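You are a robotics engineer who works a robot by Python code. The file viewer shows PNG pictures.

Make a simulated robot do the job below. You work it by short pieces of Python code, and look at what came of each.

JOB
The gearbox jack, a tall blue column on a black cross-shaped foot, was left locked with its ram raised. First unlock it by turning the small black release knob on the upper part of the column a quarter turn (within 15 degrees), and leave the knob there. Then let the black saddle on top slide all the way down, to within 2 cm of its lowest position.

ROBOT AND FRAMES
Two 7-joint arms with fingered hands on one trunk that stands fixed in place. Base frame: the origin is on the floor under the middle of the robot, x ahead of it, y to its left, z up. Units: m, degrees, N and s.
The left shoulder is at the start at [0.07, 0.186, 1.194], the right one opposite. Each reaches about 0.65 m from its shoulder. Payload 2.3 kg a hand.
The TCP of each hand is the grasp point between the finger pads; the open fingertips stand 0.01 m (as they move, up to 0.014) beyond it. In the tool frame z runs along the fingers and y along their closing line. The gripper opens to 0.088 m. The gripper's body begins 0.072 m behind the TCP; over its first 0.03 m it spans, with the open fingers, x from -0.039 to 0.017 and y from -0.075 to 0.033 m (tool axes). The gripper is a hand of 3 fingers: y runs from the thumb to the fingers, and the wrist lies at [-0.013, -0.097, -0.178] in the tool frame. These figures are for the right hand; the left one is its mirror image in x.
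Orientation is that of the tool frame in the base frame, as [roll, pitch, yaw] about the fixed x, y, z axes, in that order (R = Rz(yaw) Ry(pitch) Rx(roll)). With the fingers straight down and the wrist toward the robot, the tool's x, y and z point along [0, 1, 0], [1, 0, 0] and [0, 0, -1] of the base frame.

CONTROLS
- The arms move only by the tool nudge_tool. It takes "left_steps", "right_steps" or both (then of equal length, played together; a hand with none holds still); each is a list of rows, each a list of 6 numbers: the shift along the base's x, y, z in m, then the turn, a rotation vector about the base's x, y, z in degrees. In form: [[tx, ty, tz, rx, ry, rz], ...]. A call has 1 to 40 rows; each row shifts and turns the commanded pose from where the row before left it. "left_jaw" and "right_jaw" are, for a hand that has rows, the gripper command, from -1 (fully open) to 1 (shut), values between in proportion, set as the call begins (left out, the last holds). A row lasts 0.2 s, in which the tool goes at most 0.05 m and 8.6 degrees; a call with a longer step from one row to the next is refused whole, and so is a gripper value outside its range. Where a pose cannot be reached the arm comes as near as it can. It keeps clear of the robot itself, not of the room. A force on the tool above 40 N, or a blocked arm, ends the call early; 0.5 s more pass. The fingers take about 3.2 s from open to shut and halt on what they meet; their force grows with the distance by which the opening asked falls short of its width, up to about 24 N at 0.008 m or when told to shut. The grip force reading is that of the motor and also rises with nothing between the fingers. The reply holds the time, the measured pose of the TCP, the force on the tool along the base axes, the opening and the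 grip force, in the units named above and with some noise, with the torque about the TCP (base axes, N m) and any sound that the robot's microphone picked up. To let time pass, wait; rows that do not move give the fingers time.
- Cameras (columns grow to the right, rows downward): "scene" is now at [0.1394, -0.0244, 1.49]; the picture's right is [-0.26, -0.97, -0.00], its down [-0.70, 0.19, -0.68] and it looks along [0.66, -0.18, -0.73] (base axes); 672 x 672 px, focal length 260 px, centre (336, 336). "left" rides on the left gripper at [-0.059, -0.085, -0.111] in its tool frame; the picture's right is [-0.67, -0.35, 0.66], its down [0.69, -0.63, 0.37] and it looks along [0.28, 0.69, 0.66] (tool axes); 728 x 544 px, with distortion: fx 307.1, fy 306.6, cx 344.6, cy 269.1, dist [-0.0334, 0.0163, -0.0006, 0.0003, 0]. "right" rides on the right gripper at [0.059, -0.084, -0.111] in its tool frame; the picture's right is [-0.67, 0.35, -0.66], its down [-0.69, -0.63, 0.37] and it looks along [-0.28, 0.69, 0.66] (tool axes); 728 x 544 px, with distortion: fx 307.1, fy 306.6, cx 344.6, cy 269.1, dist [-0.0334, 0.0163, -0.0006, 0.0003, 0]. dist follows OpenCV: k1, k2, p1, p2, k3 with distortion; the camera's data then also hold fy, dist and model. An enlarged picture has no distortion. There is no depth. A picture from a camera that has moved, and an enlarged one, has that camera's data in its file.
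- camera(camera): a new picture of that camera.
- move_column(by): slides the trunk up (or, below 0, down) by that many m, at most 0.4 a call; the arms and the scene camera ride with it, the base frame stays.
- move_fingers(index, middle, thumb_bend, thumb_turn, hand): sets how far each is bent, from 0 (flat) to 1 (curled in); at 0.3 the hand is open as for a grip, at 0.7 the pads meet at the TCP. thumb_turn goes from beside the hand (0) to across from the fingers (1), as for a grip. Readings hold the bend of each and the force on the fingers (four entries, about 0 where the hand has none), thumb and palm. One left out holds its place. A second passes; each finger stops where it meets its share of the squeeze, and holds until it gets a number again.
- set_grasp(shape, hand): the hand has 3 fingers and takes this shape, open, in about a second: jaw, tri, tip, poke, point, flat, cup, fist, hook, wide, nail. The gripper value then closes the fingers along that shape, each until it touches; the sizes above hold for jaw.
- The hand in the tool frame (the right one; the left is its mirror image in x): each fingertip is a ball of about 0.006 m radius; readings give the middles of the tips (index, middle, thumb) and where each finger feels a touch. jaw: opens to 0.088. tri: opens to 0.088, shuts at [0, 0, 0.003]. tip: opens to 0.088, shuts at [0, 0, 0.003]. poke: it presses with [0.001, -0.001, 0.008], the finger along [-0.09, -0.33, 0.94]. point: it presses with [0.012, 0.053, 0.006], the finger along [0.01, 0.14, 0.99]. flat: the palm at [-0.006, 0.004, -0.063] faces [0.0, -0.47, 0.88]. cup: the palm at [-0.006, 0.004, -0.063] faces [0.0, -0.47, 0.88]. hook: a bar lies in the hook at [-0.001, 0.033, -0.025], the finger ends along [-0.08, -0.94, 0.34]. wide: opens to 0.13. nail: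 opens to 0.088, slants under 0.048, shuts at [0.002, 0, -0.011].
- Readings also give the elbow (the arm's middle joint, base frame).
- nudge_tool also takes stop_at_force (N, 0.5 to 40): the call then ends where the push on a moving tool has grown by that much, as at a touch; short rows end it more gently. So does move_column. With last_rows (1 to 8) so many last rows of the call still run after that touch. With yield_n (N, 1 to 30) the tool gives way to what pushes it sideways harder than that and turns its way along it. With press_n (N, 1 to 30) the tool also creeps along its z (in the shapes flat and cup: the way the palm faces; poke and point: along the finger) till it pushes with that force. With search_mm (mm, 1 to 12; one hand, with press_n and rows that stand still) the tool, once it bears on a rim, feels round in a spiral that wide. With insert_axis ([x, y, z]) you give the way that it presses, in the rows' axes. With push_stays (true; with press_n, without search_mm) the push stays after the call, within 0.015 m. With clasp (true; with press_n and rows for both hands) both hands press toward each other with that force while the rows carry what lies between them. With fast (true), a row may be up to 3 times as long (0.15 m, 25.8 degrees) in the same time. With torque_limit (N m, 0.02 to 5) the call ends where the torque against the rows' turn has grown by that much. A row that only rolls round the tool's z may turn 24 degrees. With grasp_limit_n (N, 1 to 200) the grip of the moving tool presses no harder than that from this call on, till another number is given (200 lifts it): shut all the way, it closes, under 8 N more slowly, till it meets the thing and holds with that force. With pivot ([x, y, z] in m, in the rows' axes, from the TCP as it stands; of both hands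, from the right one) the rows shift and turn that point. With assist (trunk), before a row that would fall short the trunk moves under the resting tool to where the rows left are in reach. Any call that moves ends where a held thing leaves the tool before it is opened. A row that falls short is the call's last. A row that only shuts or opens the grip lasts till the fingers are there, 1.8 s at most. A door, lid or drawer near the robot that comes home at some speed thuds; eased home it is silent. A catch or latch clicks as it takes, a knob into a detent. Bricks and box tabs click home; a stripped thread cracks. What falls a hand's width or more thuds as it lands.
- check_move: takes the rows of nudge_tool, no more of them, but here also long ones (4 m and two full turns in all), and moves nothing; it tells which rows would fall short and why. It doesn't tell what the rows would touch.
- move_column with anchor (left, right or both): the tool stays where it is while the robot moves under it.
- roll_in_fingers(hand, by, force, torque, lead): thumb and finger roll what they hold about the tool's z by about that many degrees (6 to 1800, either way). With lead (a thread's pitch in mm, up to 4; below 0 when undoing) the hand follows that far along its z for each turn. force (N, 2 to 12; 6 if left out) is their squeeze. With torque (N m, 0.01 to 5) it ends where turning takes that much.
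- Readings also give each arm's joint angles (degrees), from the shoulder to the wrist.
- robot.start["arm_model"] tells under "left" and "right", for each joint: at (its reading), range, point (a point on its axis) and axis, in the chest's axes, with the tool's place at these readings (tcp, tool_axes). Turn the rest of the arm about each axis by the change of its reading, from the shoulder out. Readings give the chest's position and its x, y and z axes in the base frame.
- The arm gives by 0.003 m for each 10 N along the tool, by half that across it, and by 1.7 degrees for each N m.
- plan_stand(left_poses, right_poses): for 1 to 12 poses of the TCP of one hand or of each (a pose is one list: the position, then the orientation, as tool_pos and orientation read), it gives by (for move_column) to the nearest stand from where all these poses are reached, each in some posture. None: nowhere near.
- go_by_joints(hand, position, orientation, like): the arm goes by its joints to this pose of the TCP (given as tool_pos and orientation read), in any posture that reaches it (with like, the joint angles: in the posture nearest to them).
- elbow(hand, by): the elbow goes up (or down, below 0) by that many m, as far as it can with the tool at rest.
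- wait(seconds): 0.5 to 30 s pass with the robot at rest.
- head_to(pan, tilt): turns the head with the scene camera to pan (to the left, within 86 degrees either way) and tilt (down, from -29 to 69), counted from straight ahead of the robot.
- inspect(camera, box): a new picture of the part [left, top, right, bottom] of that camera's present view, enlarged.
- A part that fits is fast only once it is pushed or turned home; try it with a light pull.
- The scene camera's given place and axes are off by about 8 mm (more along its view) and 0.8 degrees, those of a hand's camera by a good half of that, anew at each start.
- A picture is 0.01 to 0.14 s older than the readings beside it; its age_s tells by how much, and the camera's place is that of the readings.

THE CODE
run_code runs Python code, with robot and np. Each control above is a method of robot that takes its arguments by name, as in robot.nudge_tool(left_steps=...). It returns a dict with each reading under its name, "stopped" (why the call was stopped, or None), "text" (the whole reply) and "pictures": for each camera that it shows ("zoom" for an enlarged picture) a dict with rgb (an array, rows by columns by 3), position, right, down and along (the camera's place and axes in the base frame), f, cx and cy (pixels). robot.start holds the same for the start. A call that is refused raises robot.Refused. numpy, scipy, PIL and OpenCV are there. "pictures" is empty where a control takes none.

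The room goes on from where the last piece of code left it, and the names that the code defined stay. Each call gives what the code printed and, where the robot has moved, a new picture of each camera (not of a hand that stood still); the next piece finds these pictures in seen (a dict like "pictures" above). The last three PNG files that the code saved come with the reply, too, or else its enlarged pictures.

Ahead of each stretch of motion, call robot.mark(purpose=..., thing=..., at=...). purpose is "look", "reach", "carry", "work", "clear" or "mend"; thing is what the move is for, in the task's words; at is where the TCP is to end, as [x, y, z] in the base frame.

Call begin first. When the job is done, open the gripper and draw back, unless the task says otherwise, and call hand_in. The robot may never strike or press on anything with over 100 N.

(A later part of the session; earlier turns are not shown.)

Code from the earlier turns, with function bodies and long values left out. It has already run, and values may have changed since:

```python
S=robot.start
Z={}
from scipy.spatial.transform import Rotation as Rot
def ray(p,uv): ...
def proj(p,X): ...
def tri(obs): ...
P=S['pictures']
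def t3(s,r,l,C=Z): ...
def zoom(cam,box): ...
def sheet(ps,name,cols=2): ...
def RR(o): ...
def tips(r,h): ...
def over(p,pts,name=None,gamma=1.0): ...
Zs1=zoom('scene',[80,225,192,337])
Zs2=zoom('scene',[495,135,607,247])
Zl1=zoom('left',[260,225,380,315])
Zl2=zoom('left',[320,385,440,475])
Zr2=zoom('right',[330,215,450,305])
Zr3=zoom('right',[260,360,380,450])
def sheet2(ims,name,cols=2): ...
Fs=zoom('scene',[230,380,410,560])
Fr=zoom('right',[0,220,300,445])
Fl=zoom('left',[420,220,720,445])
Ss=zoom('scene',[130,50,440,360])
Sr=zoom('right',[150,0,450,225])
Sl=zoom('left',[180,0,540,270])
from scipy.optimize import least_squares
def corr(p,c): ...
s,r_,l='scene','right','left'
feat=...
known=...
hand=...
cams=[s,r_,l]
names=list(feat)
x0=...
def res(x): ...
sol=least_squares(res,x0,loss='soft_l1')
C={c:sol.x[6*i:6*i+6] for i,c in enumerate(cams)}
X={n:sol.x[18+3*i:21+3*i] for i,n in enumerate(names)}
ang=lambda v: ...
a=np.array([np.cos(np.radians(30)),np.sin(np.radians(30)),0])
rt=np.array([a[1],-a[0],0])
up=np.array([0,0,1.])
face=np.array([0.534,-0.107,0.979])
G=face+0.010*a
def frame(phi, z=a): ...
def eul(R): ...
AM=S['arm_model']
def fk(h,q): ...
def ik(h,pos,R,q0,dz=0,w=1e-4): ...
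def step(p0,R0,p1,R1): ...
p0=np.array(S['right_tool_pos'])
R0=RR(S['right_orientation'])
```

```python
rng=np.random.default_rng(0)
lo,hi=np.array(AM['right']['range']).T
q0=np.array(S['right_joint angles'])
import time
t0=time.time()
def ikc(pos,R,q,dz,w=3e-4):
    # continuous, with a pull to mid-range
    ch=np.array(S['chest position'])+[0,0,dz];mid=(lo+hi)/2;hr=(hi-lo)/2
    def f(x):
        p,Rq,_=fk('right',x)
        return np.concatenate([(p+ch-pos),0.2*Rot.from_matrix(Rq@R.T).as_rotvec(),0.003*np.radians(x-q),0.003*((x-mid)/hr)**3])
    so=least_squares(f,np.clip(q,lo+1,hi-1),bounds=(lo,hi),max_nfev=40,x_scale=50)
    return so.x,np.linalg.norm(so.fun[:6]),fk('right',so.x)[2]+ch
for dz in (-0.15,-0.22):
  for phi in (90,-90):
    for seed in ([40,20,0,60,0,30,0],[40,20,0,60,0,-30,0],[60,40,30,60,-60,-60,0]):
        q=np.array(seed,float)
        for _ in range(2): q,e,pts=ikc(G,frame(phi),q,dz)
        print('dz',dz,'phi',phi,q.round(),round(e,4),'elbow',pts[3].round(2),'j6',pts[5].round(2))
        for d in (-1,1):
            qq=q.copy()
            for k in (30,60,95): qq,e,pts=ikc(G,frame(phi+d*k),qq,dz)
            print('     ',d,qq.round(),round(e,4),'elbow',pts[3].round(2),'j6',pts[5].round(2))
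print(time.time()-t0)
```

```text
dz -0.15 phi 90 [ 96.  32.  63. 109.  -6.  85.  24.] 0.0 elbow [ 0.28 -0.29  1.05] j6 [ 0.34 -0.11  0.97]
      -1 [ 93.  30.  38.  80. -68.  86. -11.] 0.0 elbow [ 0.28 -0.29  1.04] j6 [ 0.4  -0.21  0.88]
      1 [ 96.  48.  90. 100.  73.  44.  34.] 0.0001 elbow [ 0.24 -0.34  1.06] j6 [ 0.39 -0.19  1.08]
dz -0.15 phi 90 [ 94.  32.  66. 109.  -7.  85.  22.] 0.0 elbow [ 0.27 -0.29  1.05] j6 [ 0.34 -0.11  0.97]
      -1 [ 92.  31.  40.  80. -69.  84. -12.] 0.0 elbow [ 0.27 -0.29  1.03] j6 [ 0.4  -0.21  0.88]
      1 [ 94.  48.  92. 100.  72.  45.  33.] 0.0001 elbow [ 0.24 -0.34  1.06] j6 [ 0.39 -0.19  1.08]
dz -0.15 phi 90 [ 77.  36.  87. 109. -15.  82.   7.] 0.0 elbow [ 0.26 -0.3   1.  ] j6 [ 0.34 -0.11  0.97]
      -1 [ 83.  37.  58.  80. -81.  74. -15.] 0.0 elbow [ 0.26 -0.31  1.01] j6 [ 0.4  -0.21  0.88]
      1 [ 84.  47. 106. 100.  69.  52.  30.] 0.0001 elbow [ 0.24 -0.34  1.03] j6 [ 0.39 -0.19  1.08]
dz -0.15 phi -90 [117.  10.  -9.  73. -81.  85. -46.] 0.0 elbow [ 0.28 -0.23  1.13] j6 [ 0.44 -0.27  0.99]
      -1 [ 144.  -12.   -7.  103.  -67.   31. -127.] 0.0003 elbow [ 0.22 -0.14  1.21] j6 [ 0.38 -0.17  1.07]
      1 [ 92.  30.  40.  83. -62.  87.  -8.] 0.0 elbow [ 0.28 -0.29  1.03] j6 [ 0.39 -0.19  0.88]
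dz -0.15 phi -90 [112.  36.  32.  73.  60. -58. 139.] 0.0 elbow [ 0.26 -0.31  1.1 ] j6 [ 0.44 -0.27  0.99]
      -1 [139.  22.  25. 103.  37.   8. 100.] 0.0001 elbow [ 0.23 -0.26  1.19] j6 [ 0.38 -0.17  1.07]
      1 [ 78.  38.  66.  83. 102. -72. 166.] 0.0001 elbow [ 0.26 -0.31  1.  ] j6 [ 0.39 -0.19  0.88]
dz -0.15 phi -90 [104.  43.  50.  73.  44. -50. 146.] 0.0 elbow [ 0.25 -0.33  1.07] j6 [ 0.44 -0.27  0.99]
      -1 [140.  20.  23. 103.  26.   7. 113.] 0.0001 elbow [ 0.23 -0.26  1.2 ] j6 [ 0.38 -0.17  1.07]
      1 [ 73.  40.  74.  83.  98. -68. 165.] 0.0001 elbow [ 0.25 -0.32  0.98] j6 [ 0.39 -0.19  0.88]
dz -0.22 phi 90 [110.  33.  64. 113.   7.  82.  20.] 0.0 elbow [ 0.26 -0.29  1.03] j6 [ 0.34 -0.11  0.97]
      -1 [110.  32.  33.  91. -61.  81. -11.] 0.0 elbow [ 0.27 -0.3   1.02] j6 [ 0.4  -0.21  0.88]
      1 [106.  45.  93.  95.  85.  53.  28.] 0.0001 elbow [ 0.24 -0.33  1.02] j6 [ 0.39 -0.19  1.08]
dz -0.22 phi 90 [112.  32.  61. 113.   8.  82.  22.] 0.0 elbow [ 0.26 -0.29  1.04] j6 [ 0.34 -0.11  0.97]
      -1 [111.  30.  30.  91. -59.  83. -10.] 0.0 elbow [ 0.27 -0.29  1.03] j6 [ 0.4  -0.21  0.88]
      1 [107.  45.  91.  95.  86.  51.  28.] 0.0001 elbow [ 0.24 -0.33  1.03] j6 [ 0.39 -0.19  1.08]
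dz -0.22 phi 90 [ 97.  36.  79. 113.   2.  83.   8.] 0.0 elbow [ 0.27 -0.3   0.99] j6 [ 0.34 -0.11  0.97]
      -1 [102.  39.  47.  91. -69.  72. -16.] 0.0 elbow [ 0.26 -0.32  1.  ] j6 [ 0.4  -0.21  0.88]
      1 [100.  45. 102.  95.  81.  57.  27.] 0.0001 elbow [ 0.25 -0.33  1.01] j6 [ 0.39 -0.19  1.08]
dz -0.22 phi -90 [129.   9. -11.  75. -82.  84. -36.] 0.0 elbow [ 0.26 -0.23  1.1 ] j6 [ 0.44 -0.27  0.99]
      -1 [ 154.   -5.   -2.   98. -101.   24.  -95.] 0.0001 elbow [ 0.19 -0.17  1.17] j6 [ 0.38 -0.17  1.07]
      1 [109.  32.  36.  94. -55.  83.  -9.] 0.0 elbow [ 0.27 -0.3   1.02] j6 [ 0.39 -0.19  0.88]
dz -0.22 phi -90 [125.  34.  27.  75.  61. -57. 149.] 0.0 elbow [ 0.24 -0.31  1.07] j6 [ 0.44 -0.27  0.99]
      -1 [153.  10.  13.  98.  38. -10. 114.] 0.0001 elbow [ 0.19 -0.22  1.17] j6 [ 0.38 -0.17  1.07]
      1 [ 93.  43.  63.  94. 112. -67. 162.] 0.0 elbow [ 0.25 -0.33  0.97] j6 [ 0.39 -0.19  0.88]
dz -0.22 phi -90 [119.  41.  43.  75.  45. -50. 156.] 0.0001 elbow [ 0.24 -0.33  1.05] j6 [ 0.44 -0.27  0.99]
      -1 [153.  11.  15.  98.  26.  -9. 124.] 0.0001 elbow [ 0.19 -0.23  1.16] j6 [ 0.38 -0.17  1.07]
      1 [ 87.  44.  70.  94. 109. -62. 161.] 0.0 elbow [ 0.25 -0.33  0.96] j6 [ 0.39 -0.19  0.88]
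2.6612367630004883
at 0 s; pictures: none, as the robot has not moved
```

```python
dz=-0.17
R1=frame(90);pre=G-0.07*a
q=np.array([96,32,63,109,-6,85,24.])
for _ in range(2): qpre,e,pts=ikc(pre,R1,q,dz);q=qpre
print(qpre,e,pts)
ch=np.array(S['chest position'])+[0,0,dz]
path=[]
for u in np.linspace(0,1,25):
    p,R,pts=fk('right',q0+u*(qpre-q0));path.append((p+ch,R))
    print(round(u,2),(p+ch).round(3),'z',R[:,2].round(2),'y',R[:,1].round(2),'j6',(pts[5]+ch).round(2))
rows=[step(*path[i],*path[i+1]) for i in range(len(path)-1)]
print(np.linalg.norm(np.array(rows)[:,:3],axis=1).sum(),np.linalg.norm(np.array(rows)[:,3:],axis=1).sum())
print(robot.check_move(right_steps=rows)['text'])
pS=p0+[0,0,dz]
print(step(pS,R0,pre,R1))
print(robot.check_move(right_steps=[step(pS,R0,pre,R1)])['text'])
RB=frame(-90)
print(step(pS,R0,pre,RB))
for d in (-90,90): print(robot.check_move(right_steps=[step(pS,R0,pre,RB),step(pre,RB,G,RB),step(G,RB,G,frame(-90+d))])['text'])
```

```text
[ 98.5246  46.2537  63.1162 131.9463  -8.5304  92.6963  19.3666] 6.948334149659168e-05 [[ 0.0701 -0.1331  1.0236]
 [ 0.0701 -0.1868  1.0237]
 [ 0.117  -0.2364  1.0309]
 [ 0.2427 -0.3379  1.0398]
 [ 0.2699 -0.2772  1.0138]
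 [ 0.2796 -0.142   0.9663]
 [ 0.3342 -0.1487  0.9663]]
0.0 [ 0.339 -0.284  1.229] z [ 0.01 -0.   -1.  ] y [1.   0.   0.01] j6 [ 0.24 -0.3   1.41]
0.04 [ 0.374 -0.27   1.221] z [ 0.07  0.   -1.  ] y [1.   0.06 0.07] j6 [ 0.27 -0.29  1.39]
0.08 [ 0.405 -0.253  1.212] z [ 0.12  0.02 -0.99] y [0.99 0.11 0.12] j6 [ 0.29 -0.28  1.38]
0.12 [ 0.433 -0.234  1.202] z [ 0.17  0.06 -0.98] y [0.97 0.16 0.18] j6 [ 0.31 -0.27  1.36]
0.17 [ 0.458 -0.212  1.191] z [ 0.22  0.12 -0.97] y [0.95 0.21 0.24] j6 [ 0.33 -0.27  1.34]
0.21 [ 0.479 -0.189  1.18 ] z [ 0.26  0.18 -0.95] y [0.93 0.24 0.29] j6 [ 0.35 -0.26  1.32]
0.25 [ 0.496 -0.166  1.169] z [ 0.28  0.26 -0.92] y [0.9  0.26 0.35] j6 [ 0.36 -0.25  1.3 ]
0.29 [ 0.509 -0.143  1.159] z [ 0.31  0.34 -0.89] y [0.88 0.26 0.4 ] j6 [ 0.37 -0.24  1.28]
0.33 [ 0.52  -0.121  1.149] z [ 0.32  0.42 -0.85] y [0.86 0.26 0.45] j6 [ 0.39 -0.23  1.25]
0.38 [ 0.527 -0.1    1.14 ] z [ 0.33  0.51 -0.8 ] y [0.84 0.23 0.49] j6 [ 0.39 -0.22  1.23]
0.42 [ 0.532 -0.082  1.131] z [ 0.33  0.59 -0.73] y [0.82 0.19 0.53] j6 [ 0.4  -0.22  1.21]
0.46 [ 0.535 -0.066  1.124] z [ 0.34  0.67 -0.66] y [0.82 0.14 0.56] j6 [ 0.4  -0.21  1.18]
0.5 [ 0.537 -0.054  1.117] z [ 0.35  0.73 -0.59] y [0.81 0.08 0.58] j6 [ 0.4  -0.2   1.16]
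0.54 [ 0.538 -0.045  1.11 ] z [ 0.36  0.79 -0.51] y [0.81 0.   0.58] j6 [ 0.4  -0.19  1.14]
0.58 [ 0.538 -0.039  1.104] z [ 0.37  0.83 -0.42] y [ 0.82 -0.08  0.57] j6 [ 0.4  -0.19  1.11]
0.62 [ 0.537 -0.037  1.096] z [ 0.4   0.85 -0.33] y [ 0.82 -0.17  0.55] j6 [ 0.39 -0.18  1.09]
0.67 [ 0.536 -0.038  1.088] z [ 0.43  0.87 -0.25] y [ 0.82 -0.26  0.51] j6 [ 0.39 -0.17  1.07]
0.71 [ 0.535 -0.043  1.079] z [ 0.47  0.86 -0.18] y [ 0.81 -0.35  0.46] j6 [ 0.38 -0.17  1.05]
0.75 [ 0.532 -0.05   1.068] z [ 0.52  0.85 -0.11] y [ 0.8  -0.44  0.4 ] j6 [ 0.37 -0.16  1.04]
0.79 [ 0.529 -0.06   1.056] z [ 0.58  0.82 -0.06] y [ 0.78 -0.53  0.34] j6 [ 0.35 -0.16  1.02]
0.83 [ 0.523 -0.072  1.042] z [ 0.63  0.77 -0.01] y [ 0.75 -0.61  0.27] j6 [ 0.34 -0.15  1.01]
0.88 [ 0.517 -0.086  1.028] z [0.7  0.72 0.01] y [ 0.7  -0.68  0.19] j6 [ 0.33 -0.15  0.99]
0.92 [ 0.507 -0.102  1.012] z [0.76 0.65 0.02] y [ 0.65 -0.75  0.12] j6 [ 0.31 -0.15  0.98]
0.96 [ 0.496 -0.119  0.995] z [0.81 0.58 0.02] y [ 0.58 -0.81  0.06] j6 [ 0.3  -0.14  0.97]
1.0 [ 0.482 -0.137  0.979] z [0.87 0.5  0.  ] y [ 0.5  -0.87  0.  ] j6 [ 0.28 -0.14  0.97]
0.534885635018814 142.18082564454977
every row is in reach
right fingertips at the last pose, as now bent (base frame): [[0.513, -0.178, 1.152], [0.514, -0.178, 1.138], [0.462, -0.093, 1.147]]
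[np.float64(0.13783847577293373), np.float64(0.1475), np.float64(-0.24790000000000012), np.float64(80.9279329498578), np.float64(-46.72376387356042), np.float64(-46.723763873560394)]
right hand would fall short: row 1 (row 1: joint 4, 5 at its end (1 is at the shoulder); short by 0.061 m and 20.0 degrees; another posture of the arm reaches the last pose; with assist the robot looks for a place from which the rows are in reach)
right fingertips at the last pose, as now bent (base frame): [[0.507, -0.178, 1.154], [0.508, -0.178, 1.14], [0.457, -0.092, 1.149]]
[np.float64(0.13783847577293373), np.float64(0.1475), np.float64(-0.24790000000000012), np.float64(-52.38223914361909), np.float64(-90.72869961097152), np.float64(90.7286996109715)]
every row is in reach
right fingertips at the last pose, as now bent (base frame): [[0.546, -0.104, 1.1], [0.54, -0.092, 1.099], [0.542, -0.101, 1.199]]
every row is in reach
right fingertips at the last pose, as now bent (base frame): [[0.541, -0.096, 1.198], [0.549, -0.107, 1.199], [0.542, -0.101, 1.099]]
at 0 s; pictures: scene
```

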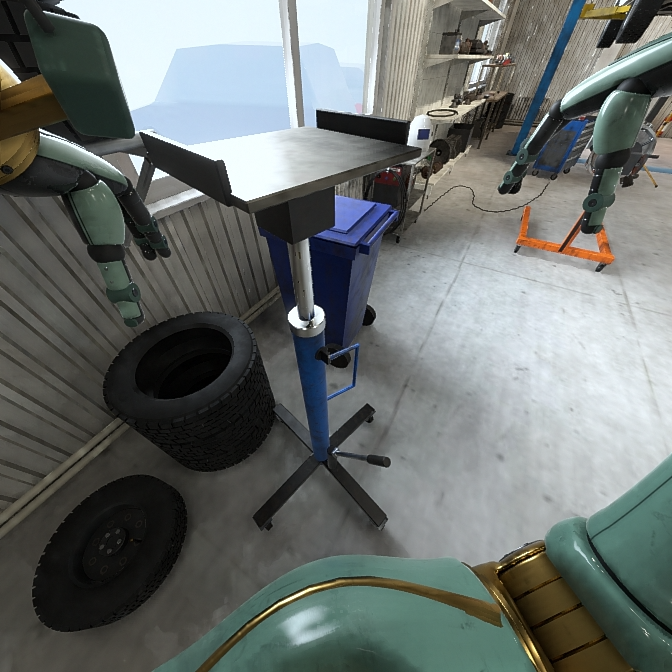

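```python
axis_xy=np.array([0.592,-0.070])
def clearance(p,R):
    pts=np.array([[x,y,z] for x in(-.024,.02) for y in (-.057,.062) for z in (-.109,-.05,.012)]+[[.059,-.084,-.111],[-.013,-.097,-.178]])@R.T+p
    d=np.linalg.norm(pts[:,:2]-axis_xy,axis=1)-0.042
    return d.min(),np.linalg.norm(pts-face,axis=1).min()
cands={}
for b in (0,0.25,0.4):
  for ob in (1,0.5):
    pa=[]
    for i,u in enumerate(np.linspace(0,1,25)):
        pl=pS+u*(pre-pS);pj=path[i][0]+(1-u)*(pS-path[0][0])
        Rl=Rot.from_rotvec(u*Rot.from_matrix(R1@R0.T).as_rotvec()).as_matrix()@R0
        Rj=path[i][1] if 0<i<24 else Rl
        pa.append((pl+b*(pj-pl),Rot.from_rotvec(ob*Rot.from_matrix(Rj@Rl.T).as_rotvec()).as_matrix()@Rl))
    rows=[step(*pa[i],*pa[i+1]) for i in range(24)]
    cands[b,ob]=pa
    print(b,ob,np.min([clearance(*x) for x in pa],0),np.linalg.norm(np.array(rows)[:,3:],axis=1).max())
    for d in (-90,90):
        print('   ',d,robot.check_move(right_steps=rows+[step(pre,R1,G,R1),step(G,R1,G,frame(90+d)),list(-0.1*a)+[0,0,0]])['text'].split('\n')[0])
```

```text
0 1 [0.0866 0.0772] 6.599456422712749
    -90 every row is in reach
    90 every row is in reach
0 0.5 [0.0866 0.0772] 5.407205612155146
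    -90 right hand would fall short: row 18, 19, 20, 21, 22, 23, 24, 25, 26, 27 (row 18: joint 5 at its end (1 is at the shoulder); short by 0.006 m and 2.0 degrees; another posture of the arm reaches the last pose; with assist the robot looks for a place from which the rows are in reach)
    90 right hand would fall short: row 18, 19, 20, 21, 22, 23, 24, 25, 26, 27 (row 18: joint 5 at its end (1 is at the shoulder); short by 0.006 m and 2.0 degrees; another posture of the arm reaches the last pose; with assist the robot looks for a place from which the rows are in reach)
0.25 1 [0.069  0.0717] 6.599456422712749
    -90 every row is in reach
    90 every row is in reach
0.25 0.5 [0.0736 0.0751] 5.407205612155146
    -90 right hand would fall short: row 19, 20, 21, 22, 23, 24, 25, 26, 27 (row 19: joint 3, 5 at its end (1 is at the shoulder); short by 0.006 m and 2.0 degrees; another posture of the arm reaches the last pose; with assist the robot looks for a place from which the rows are in reach)
    90 right hand would fall short: row 19, 20, 21, 22, 23, 24, 25, 26, 27 (row 19: joint 3, 5 at its end (1 is at the shoulder); short by 0.006 m and 2.0 degrees; another posture of the arm reaches the last pose; with assist the robot looks for a place from which the rows are in reach)
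0.4 1 [0.0439 0.0638] 6.599456422712749
    -90 every row is in reach
    90 every row is in reach
0.4 0.5 [0.0474 0.0667] 5.407205612155146
    -90 right hand would fall short: row 19, 20, 21, 22, 23, 24, 25, 26, 27 (row 19: joint 5 at its end (1 is at the shoulder); short by 0.008 m and 4.0 degrees; another posture of the arm reaches the last pose; with assist the robot looks for a place from which the rows are in reach)
    90 right hand would fall short: row 19, 20, 21, 22, 23, 24, 25, 26, 27 (row 19: joint 5 at its end (1 is at the shoulder); short by 0.008 m and 4.0 degrees; another posture of the arm reaches the last pose; with assist the robot looks for a place from which the rows are in reach)
at 0 s; pictures: scene
```

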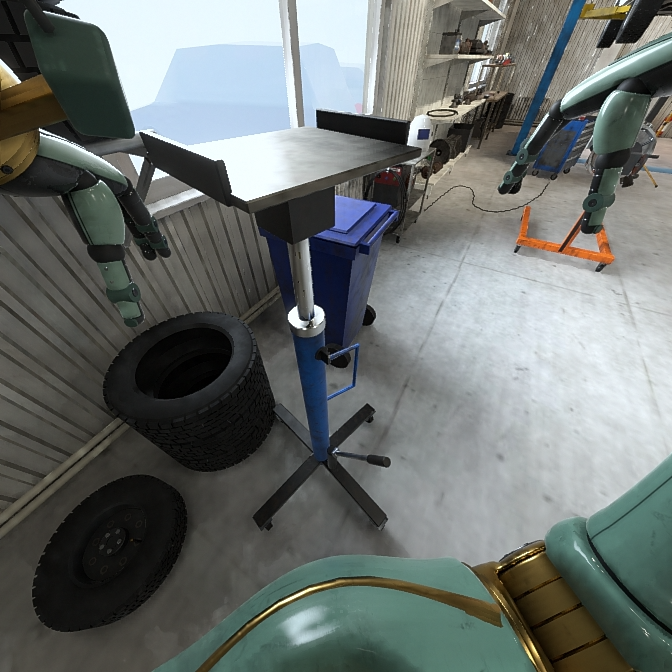

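```python
robot.mark(purpose='reach',thing='release knob',at=[float(v) for v in G])
r=robot.move_column(by=dz)
print(r['text'])
pS=np.array(r['right_tool_pos']);RS=RR(r['right_orientation'])
pa=[(pS+u*(pre-pS),cands[0,1][i][1] if i else RS) for i,u in enumerate(np.linspace(0,1,25))]
rows=[step(*pa[i],*pa[i+1]) for i in range(24)]
for d in (-90,90):
    print(d,robot.check_move(right_steps=rows+[step(pre,R1,G,R1),step(G,R1,G,frame(90+d)),list(-0.1*a)+[0,0,0]])['text'])
```

```text
t: 2.7
left_tool_pos: [0.3676, 0.0888, 1.1924]
left_orientation: [-180.0, 0.0, 90.2]
left_ft_force: [-0.5, -0.5, 0.4]
left_torque: [0.0, -0.01, 0.03]
left_opening: 0.0875
left_grasp_force: 0.0
left_shape: jaw
left_bend: [0.3, 0.3, 0.3, 0.97]
left_finger forces: [0.0, 0.0, 0.1, 0.0, 0.1, 0.0]
left_fingertips: [[-0.0057, 0.0491, 0.002], [0.0092, 0.0495, 0.0029], [0.0007, -0.05, 0.001]]
left_joint angles: [153.2, 16.0, 84.3, 58.3, 110.6, 104.4, -136.3]
left_elbow: [0.1731, 0.2259, 1.2265]
right_tool_pos: [0.3434, -0.2853, 1.2281]
right_orientation: [-179.9, -0.1, 90.0]
right_ft_force: [-0.1, -0.2, 0.6]
right_torque: [-0.01, 0.0, 0.0]
right_opening: 0.088
right_grasp_force: 0.2
right_shape: jaw
right_bend: [0.3, 0.3, 0.3, 0.97]
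right_finger forces: [0.0, 0.0, 0.0, 0.0, 0.0, 0.0]
right_fingertips: [[0.0051, 0.0486, 0.0017], [-0.0093, 0.0506, 0.0034], [-0.0003, -0.0503, 0.0011]]
right_joint angles: [166.6, 27.9, 50.5, 34.7, -55.8, -108.2, 0.1]
right_elbow: [0.1353, -0.2768, 1.2239]
trunk travel left (down, up): [-0.582, 0.258]
chest position: [0.0036, -0.0013, 1.0239]
chest axes: [[1.0, 0.0, -0.0034], [0.0, 1.0, 0.0011], [0.0034, -0.0011, 1.0]]
head pan, tilt: [-15.0, 46.6]
-90 every row is in reach
right fingertips at the last pose, as now bent (base frame): [[0.455, -0.145, 1.026], [0.463, -0.156, 1.027], [0.457, -0.149, 0.927]]
90 every row is in reach
right fingertips at the last pose, as now bent (base frame): [[0.46, -0.153, 0.928], [0.454, -0.141, 0.927], [0.457, -0.149, 1.027]]
at 3 s; pictures: scene, right, left
```

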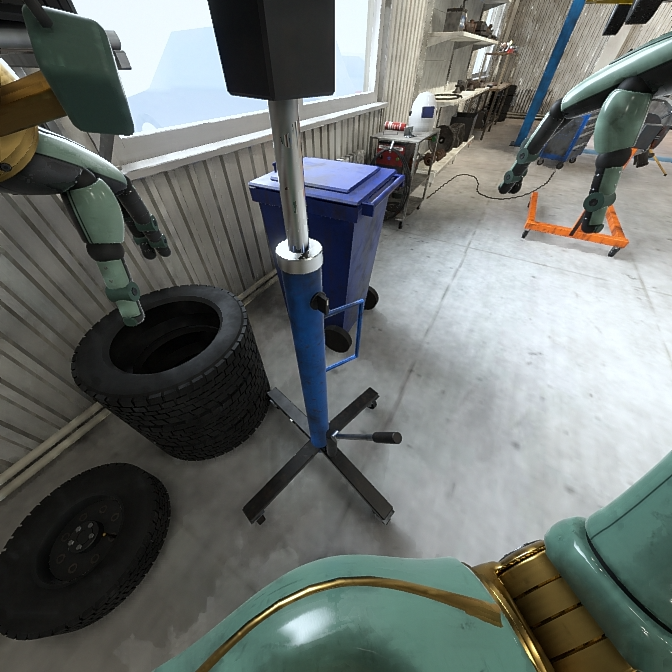

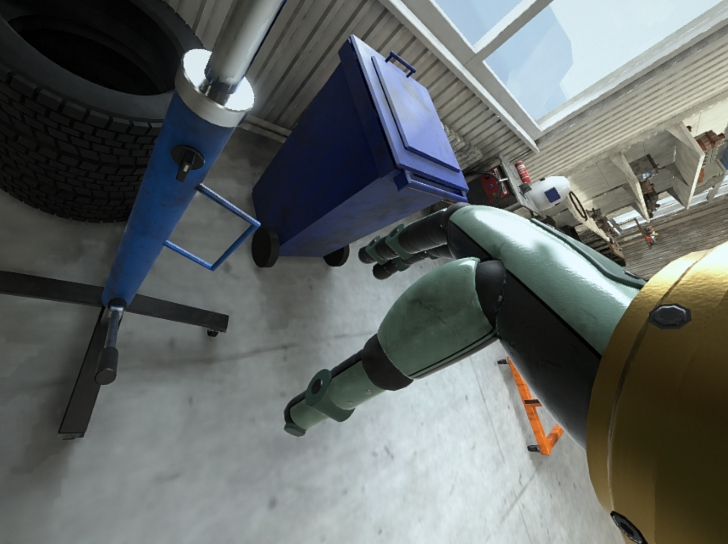

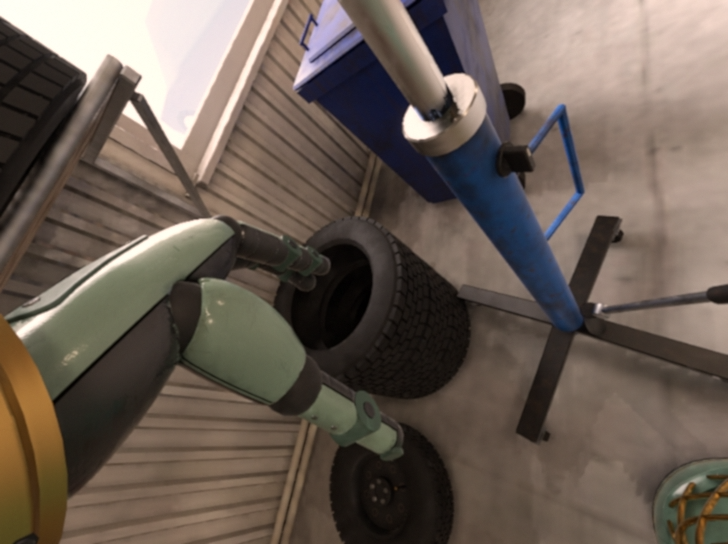

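```python
S2=r;P2=dict(seen)
Z2={s:zoom(s,[260,230,372,342]),r_:zoom(r_,[130,115,250,205]),l:zoom(l,[455,110,575,200])}
for c in cams:
    over(corr(Z2[c],C[c]),[X['mark'],X['fbot'],X['rtop']],c+'.png',gamma=.6)
    print(c,proj(corr(Z2[c],C[c]),X['mark']))
```

```text
scene [405.349  437.6876]
right [342.4468 316.3464]
left [444.8737 248.8795]
at 3 s; pictures: scene.png, right.png, left.png
```

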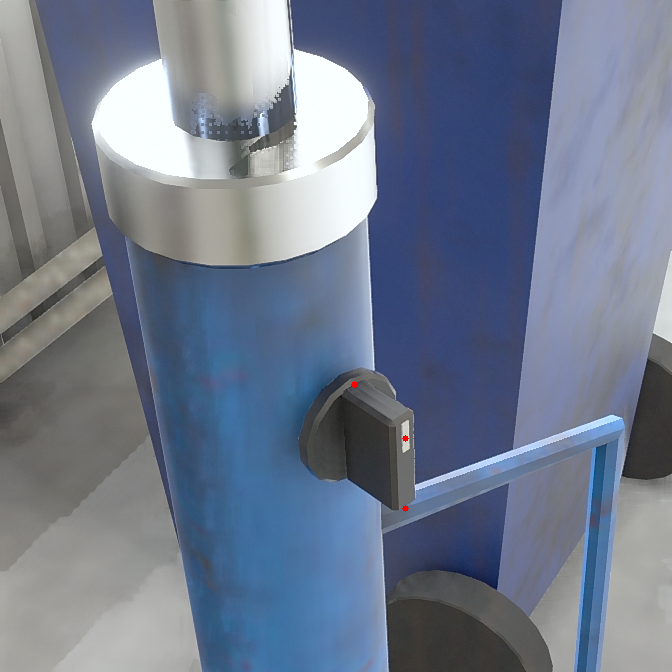

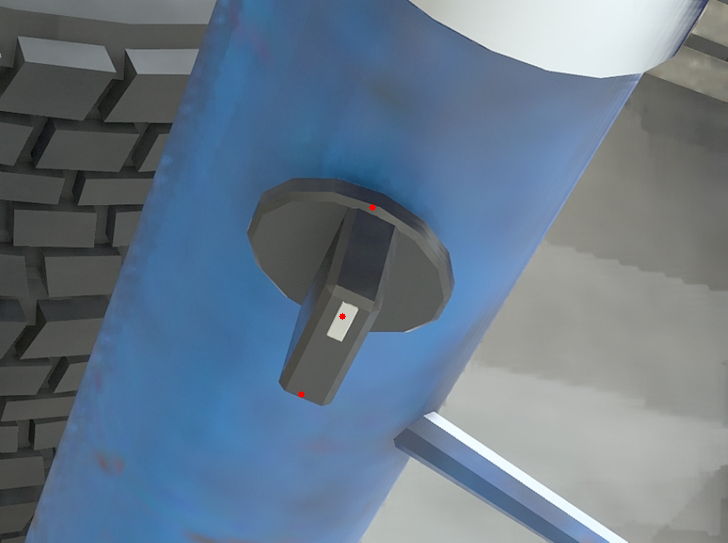

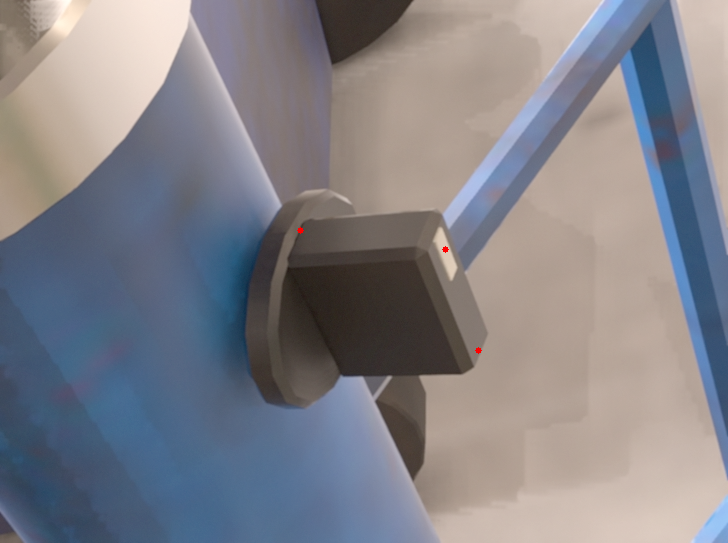

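```python
def F(rows): return [[float(v) for v in w] for w in rows]
def show(r,h='right'):
    print('stopped:',r['stopped'])
    print('\n'.join(x for x in r['text'].split('\n') if not x.startswith('left' if h=='right' else 'right')))
robot.mark(purpose='reach',thing='release knob',at=[float(v) for v in G])
r=robot.nudge_tool(right_steps=F(rows),right_jaw=0.1)
show(r);print(pre,step(np.array(r['right_tool_pos']),RR(r['right_orientation']),pre,R1))
```

```text
stopped: None
t: 8.0
right_tool_pos: [0.4829, -0.1348, 0.9763]
right_orientation: [-169.4, -89.8, 19.3]
right_ft_force: [0.3, 0.3, 0.2]
right_torque: [-0.03, -0.01, 0.0]
right_opening: 0.0399
right_grasp_force: 0.1
right_shape: jaw
right_bend: [0.52, 0.53, 0.5, 1.0]
right_finger forces: [0.0, 0.1, 0.0, 0.1, 0.0, 0.1]
right_fingertips: [[0.0051, 0.0265, 0.0025], [-0.0088, 0.0253, 0.0034], [0.0001, -0.0265, 0.0015]]
right_joint angles: [97.7, 46.1, 63.6, 132.6, -9.2, 93.9, 18.8]
right_elbow: [0.245, -0.3383, 1.036]
right joints allow a turn about the tool's z of: [200.0, -290.0]
trunk travel left (down, up): [-0.582, 0.258]
chest position: [0.0039, -0.0012, 1.0248]
chest axes: [[1.0, 0.0, -0.0041], [0.0, 1.0, 0.001], [0.0041, -0.001, 1.0]]
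head pan, tilt: [-15.0, 46.6]
[ 0.482 -0.137  0.979] [np.float64(-0.0008615242270662571), np.float64(-0.0021999999999999797), np.float64(0.0027000000000000357), np.float64(0.06626758610344739), np.float64(-0.18870245675649025), np.float64(0.09999989846081146)]
at 8 s; pictures: scene, right
```

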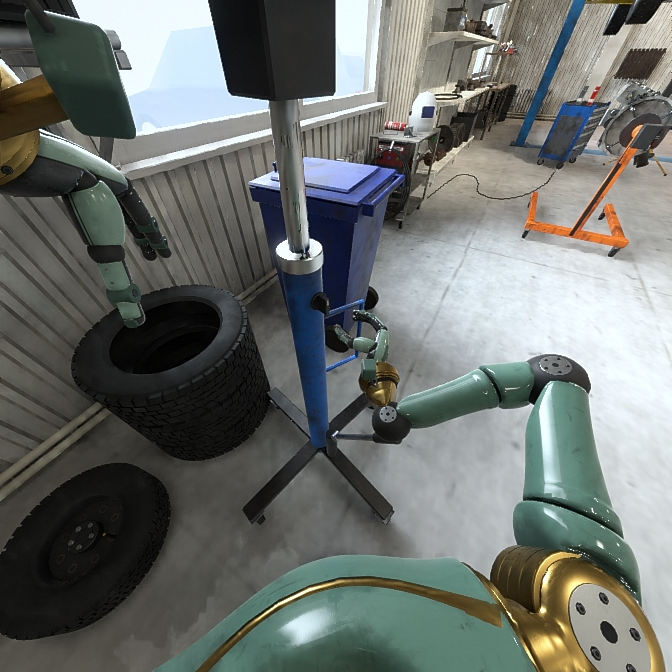

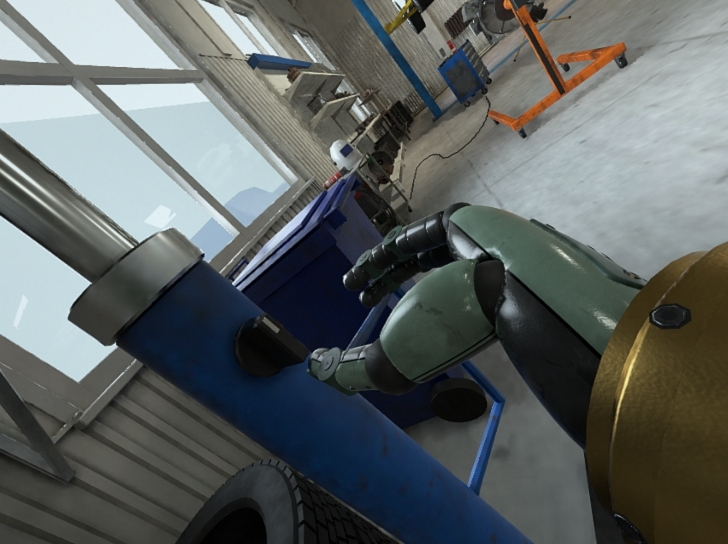

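```python
S3=r
Z3={s:zoom(s,[290,260,402,372]),r_:zoom(r_,[215,300,335,390]),l:zoom(l,[480,110,680,260])}
for c in cams:
    over(corr(Z3[c],C[c]),[X['mark'],X['fbot'],X['rtop']]+list(tips(S3,'right')),c+'.png',gamma=.55)
    print(c,proj(corr(Z3[c],C[c]),X['mark']),Z3[c]['position'])
```

```text
scene [226.0154 259.1584] [ 0.1396 -0.0239  1.3206]
right [340.0118 153.3004] [ 0.3448 -0.1178  1.037 ]
left [177.7417 148.9365] [0.284  0.0314 1.3016]
at 8 s; pictures: scene.png, right.png, left.png
```

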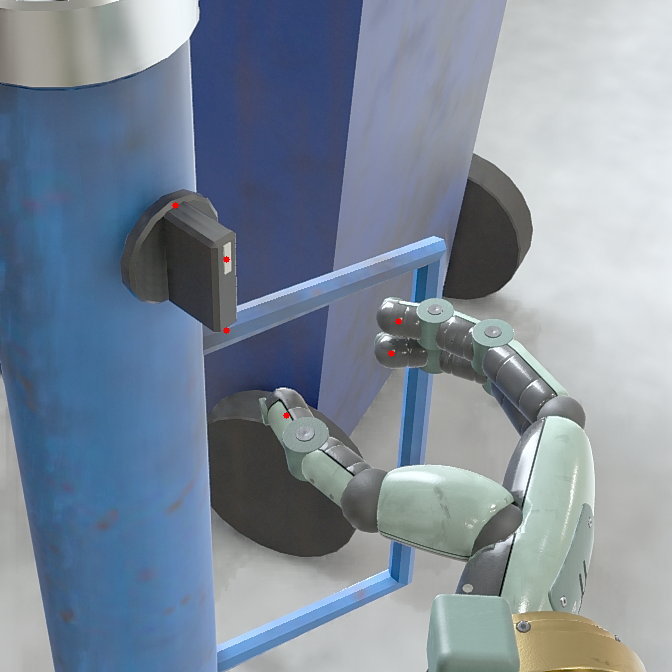

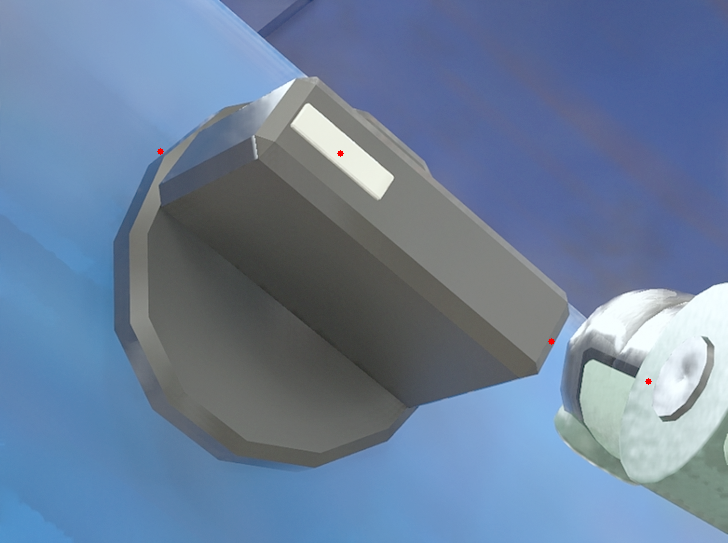

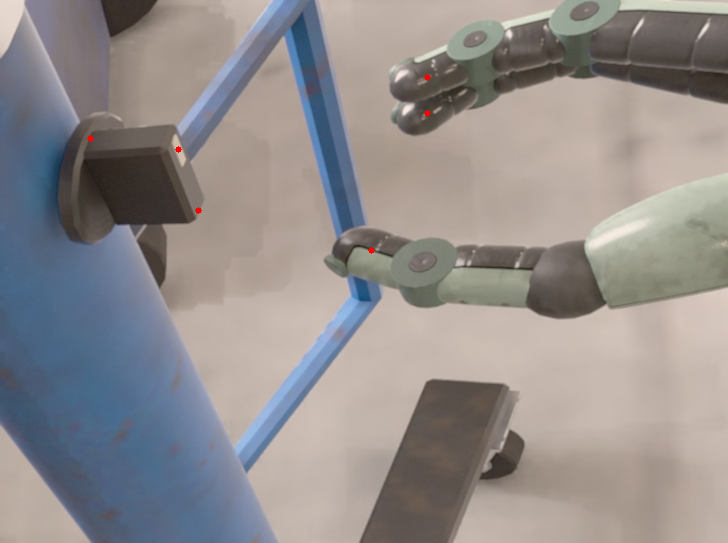

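```python
K={c:corr(Z3[c],C[c]) for c in cams};K2={c:corr(Z2[c],C[c]) for c in cams}
B=np.array([a,rt,up])
def loc(name,obs):
    x,e=tri(obs);print(name,x,'a,rt,up',B@(x-face),e);return x
loc('mark',[(K[s],(227,258)),(K[r_],(342,151)),(K2[l],(445,253)),(K2[r_],(342,321))])
loc('face top',[(K[s],(227,237)),(K[r_],(294,114)),(K2[l],(435,231)),(K2[r_],(353,298))])
loc('face bot',[(K[s],(228,326)),(K[r_],(549,331)),(K2[l],(481,351)),(K2[r_],(305,397))])
loc('root top left',[(K[s],(167,215)),(K[r_],(161,205)),(K2[l],(289,266)),(K2[r_],(346,212))])
loc('root bot left',[(K[s],(168,300)),(K[r_],(411,406)),(K2[l],(341,375))])
loc('index',[(K[s],(394,315)),(K[l],(409,80))])
loc('middle',[(K[s],(390,351)),(K[l],(415,116))])
loc('thumb',[(K[s],(285,406)),(K[l],(355,249))])
print((tips(S3,'right')-face)@B.T, B@(np.array(S3['right_tool_pos'])-face))
```

```text
mark [ 0.5329 -0.1076  0.9904] a,rt,up [-0.0013 -0.      0.0114] [0.0006, 0.0003, 0.0007, 0.0006]
face top [ 0.5336 -0.1075  0.9973] a,rt,up [-0.0006  0.0003  0.0183] [0.0018, 0.0004, 0.0011, 0.0003]
face bot [ 0.5339 -0.1074  0.9591] a,rt,up [-0.0003  0.0003 -0.0199] [0.0007, 0.0002, 0.0009, 0.0005]
root top left [ 0.5512 -0.0908  0.9971] a,rt,up [ 0.023  -0.0054  0.0181] [0.0015, 0.0004, 0.0012, 0.0013]
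root bot left [ 0.5534 -0.0903  0.9588] a,rt,up [ 0.0251 -0.0047 -0.0202] [0.0006, 0.0001, 0.0005]
index [ 0.5045 -0.1569  0.9779] a,rt,up [-0.0505  0.0285 -0.0011] [0.0008, 0.0008]
middle [ 0.5039 -0.1563  0.9626] a,rt,up [-0.0508  0.0276 -0.0164] [0.0006, 0.0006]
thumb [ 0.4765 -0.1116  0.974 ] a,rt,up [-0.0521 -0.0248 -0.005 ] [0.0009, 0.0009]
[[-0.0557  0.025   0.0024]
 [-0.0548  0.0238 -0.0115]
 [-0.0566 -0.028  -0.0026]] [-0.0582 -0.0015 -0.0027]
at 8 s; pictures: none, as the robot has not moved
```

```python
d=0.0655*a+0.0003*rt+0.003*up
r=robot.nudge_tool(right_steps=F([list(d/8)+[0,0,0]]*8),right_jaw=0.3,stop_at_force=5)
show(r);S4=r
print(B@(np.array(r['right_tool_pos'])-face))
def look(r,boxes={s:[280,250,392,362],r_:[260,240,420,360],l:[460,105,610,218]}):
    K={c:corr(zoom(c,boxes[c]),C[c]) for c in cams}
    for c in cams: over(K[c],[X['mark']]+list(tips(r,'right')),c+'.png',gamma=.55)
    return K
K4=look(r)
```

```text
stopped: None
t: 11.6
right_tool_pos: [0.5399, -0.1032, 0.9801]
right_orientation: [-174.6, -89.8, 24.6]
right_ft_force: [1.0, -0.1, -0.7]
right_torque: [0.0, -0.03, -0.02]
right_opening: 0.0316
right_grasp_force: 0.0
right_shape: jaw
right_bend: [0.56, 0.56, 0.55, 1.0]
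right_finger forces: [0.1, 0.0, 0.0, 0.0, 0.1, 0.0]
right_fingertips: [[0.0057, 0.0206, 0.0027], [-0.0093, 0.0211, 0.0023], [-0.0003, -0.0221, 0.0019]]
right_joint angles: [97.2, 34.2, 67.2, 113.7, -3.6, 86.0, 19.4]
right_elbow: [0.2719, -0.2979, 1.0424]
right joints allow a turn about the tool's z of: [220.0, -270.0]
trunk travel left (down, up): [-0.582, 0.258]
chest position: [0.0041, 0.0002, 1.0256]
chest axes: [[1.0, 0.0, -0.0046], [0.0, 1.0, 0.0005], [0.0046, -0.0005, 1.0]]
head pan, tilt: [-15.0, 46.6]
[ 0.007  -0.0003  0.0011]
at 12 s; pictures: scene, right, scene.png, right.png, left.png
```

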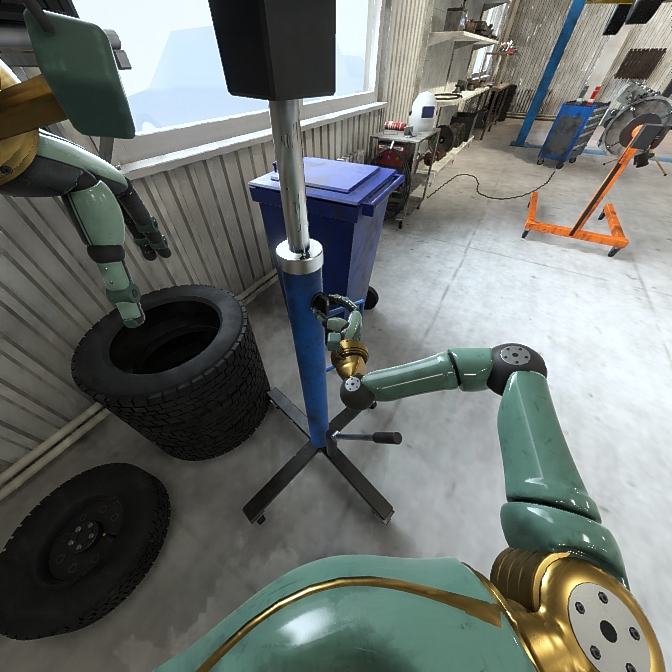

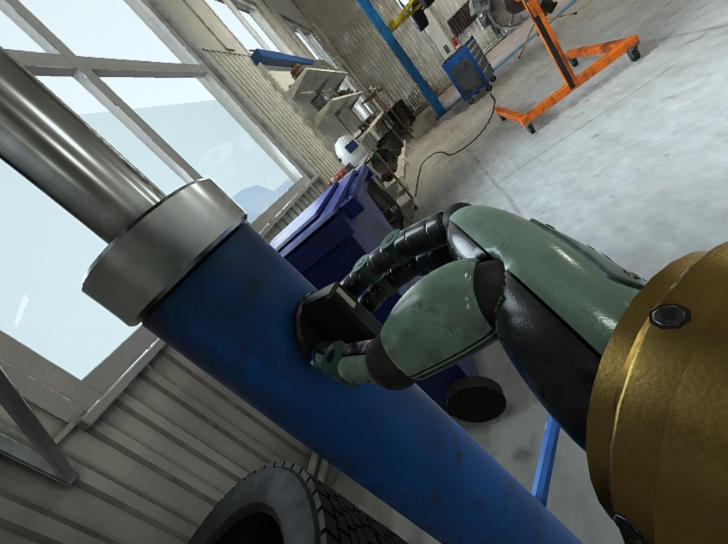

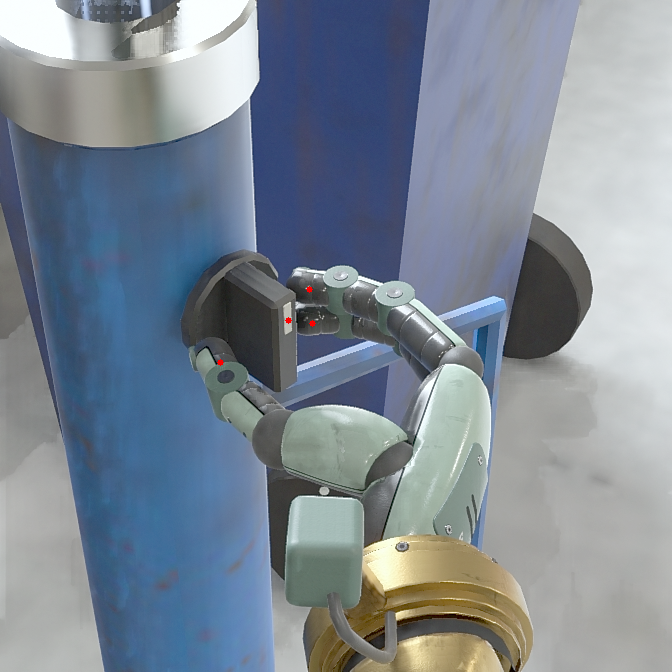

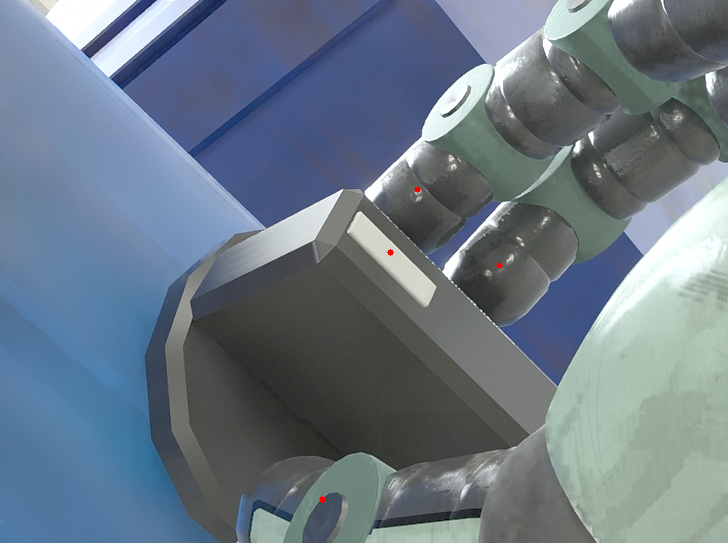

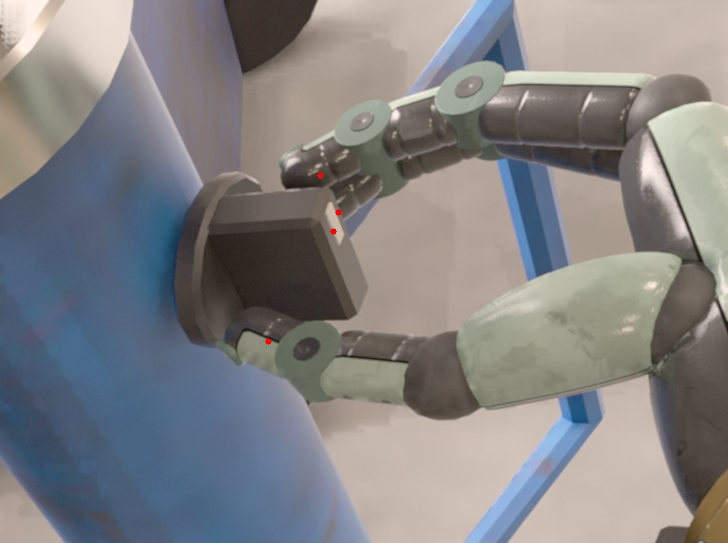

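```python
r=robot.nudge_tool(right_steps=[[0.]*6],right_jaw=1)
show(r);S5=r
print(B@(np.array(r['right_tool_pos'])-face),B@np.array(r['right_ft_force']),B@np.array(r['right_torque']))
K5=look(r)
```

```text
stopped: None
t: 13.6
right_tool_pos: [0.5402, -0.1036, 0.9805]
right_orientation: [164.8, -89.7, 45.1]
right_ft_force: [1.0, -1.0, -0.4]
right_mean force: [0.27, -0.26, -0.02]
right_torque: [0.03, -0.02, 0.0]
right_opening: 0.0059
right_grasp_force: 24.9
right_shape: jaw
right_bend: [0.69, 0.68, 0.66, 1.0]
right_finger forces: [14.3, 7.7, 0.0, 0.0, 21.0, 0.0]
right_fingertips: [[0.0054, 0.0076, 0.003], [-0.01, 0.008, 0.0025], [0.0003, -0.0086, 0.0018]]
right_touch: [[0.0049, 0.005, 0.003], [-0.0096, 0.0046, 0.0029], [-0.0007, -0.0059, 0.0019]]
right_joint angles: [97.3, 34.2, 67.2, 113.7, -3.5, 86.0, 19.4]
right_elbow: [0.2719, -0.2979, 1.0424]
right joints allow a turn about the tool's z of: [220.0, -270.0]
trunk travel left (down, up): [-0.582, 0.258]
chest position: [0.0045, -0.0, 1.0256]
chest axes: [[1.0, 0.0001, -0.005], [-0.0001, 1.0, 0.0007], [0.005, -0.0007, 1.0]]
head pan, tilt: [-15.0, 46.6]
[0.0071 0.0002 0.0015] [ 0.366  1.366 -0.4  ] [0.016  0.0323 0.    ]
at 14 s; pictures: scene, right, scene.png, right.png, left.png
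```

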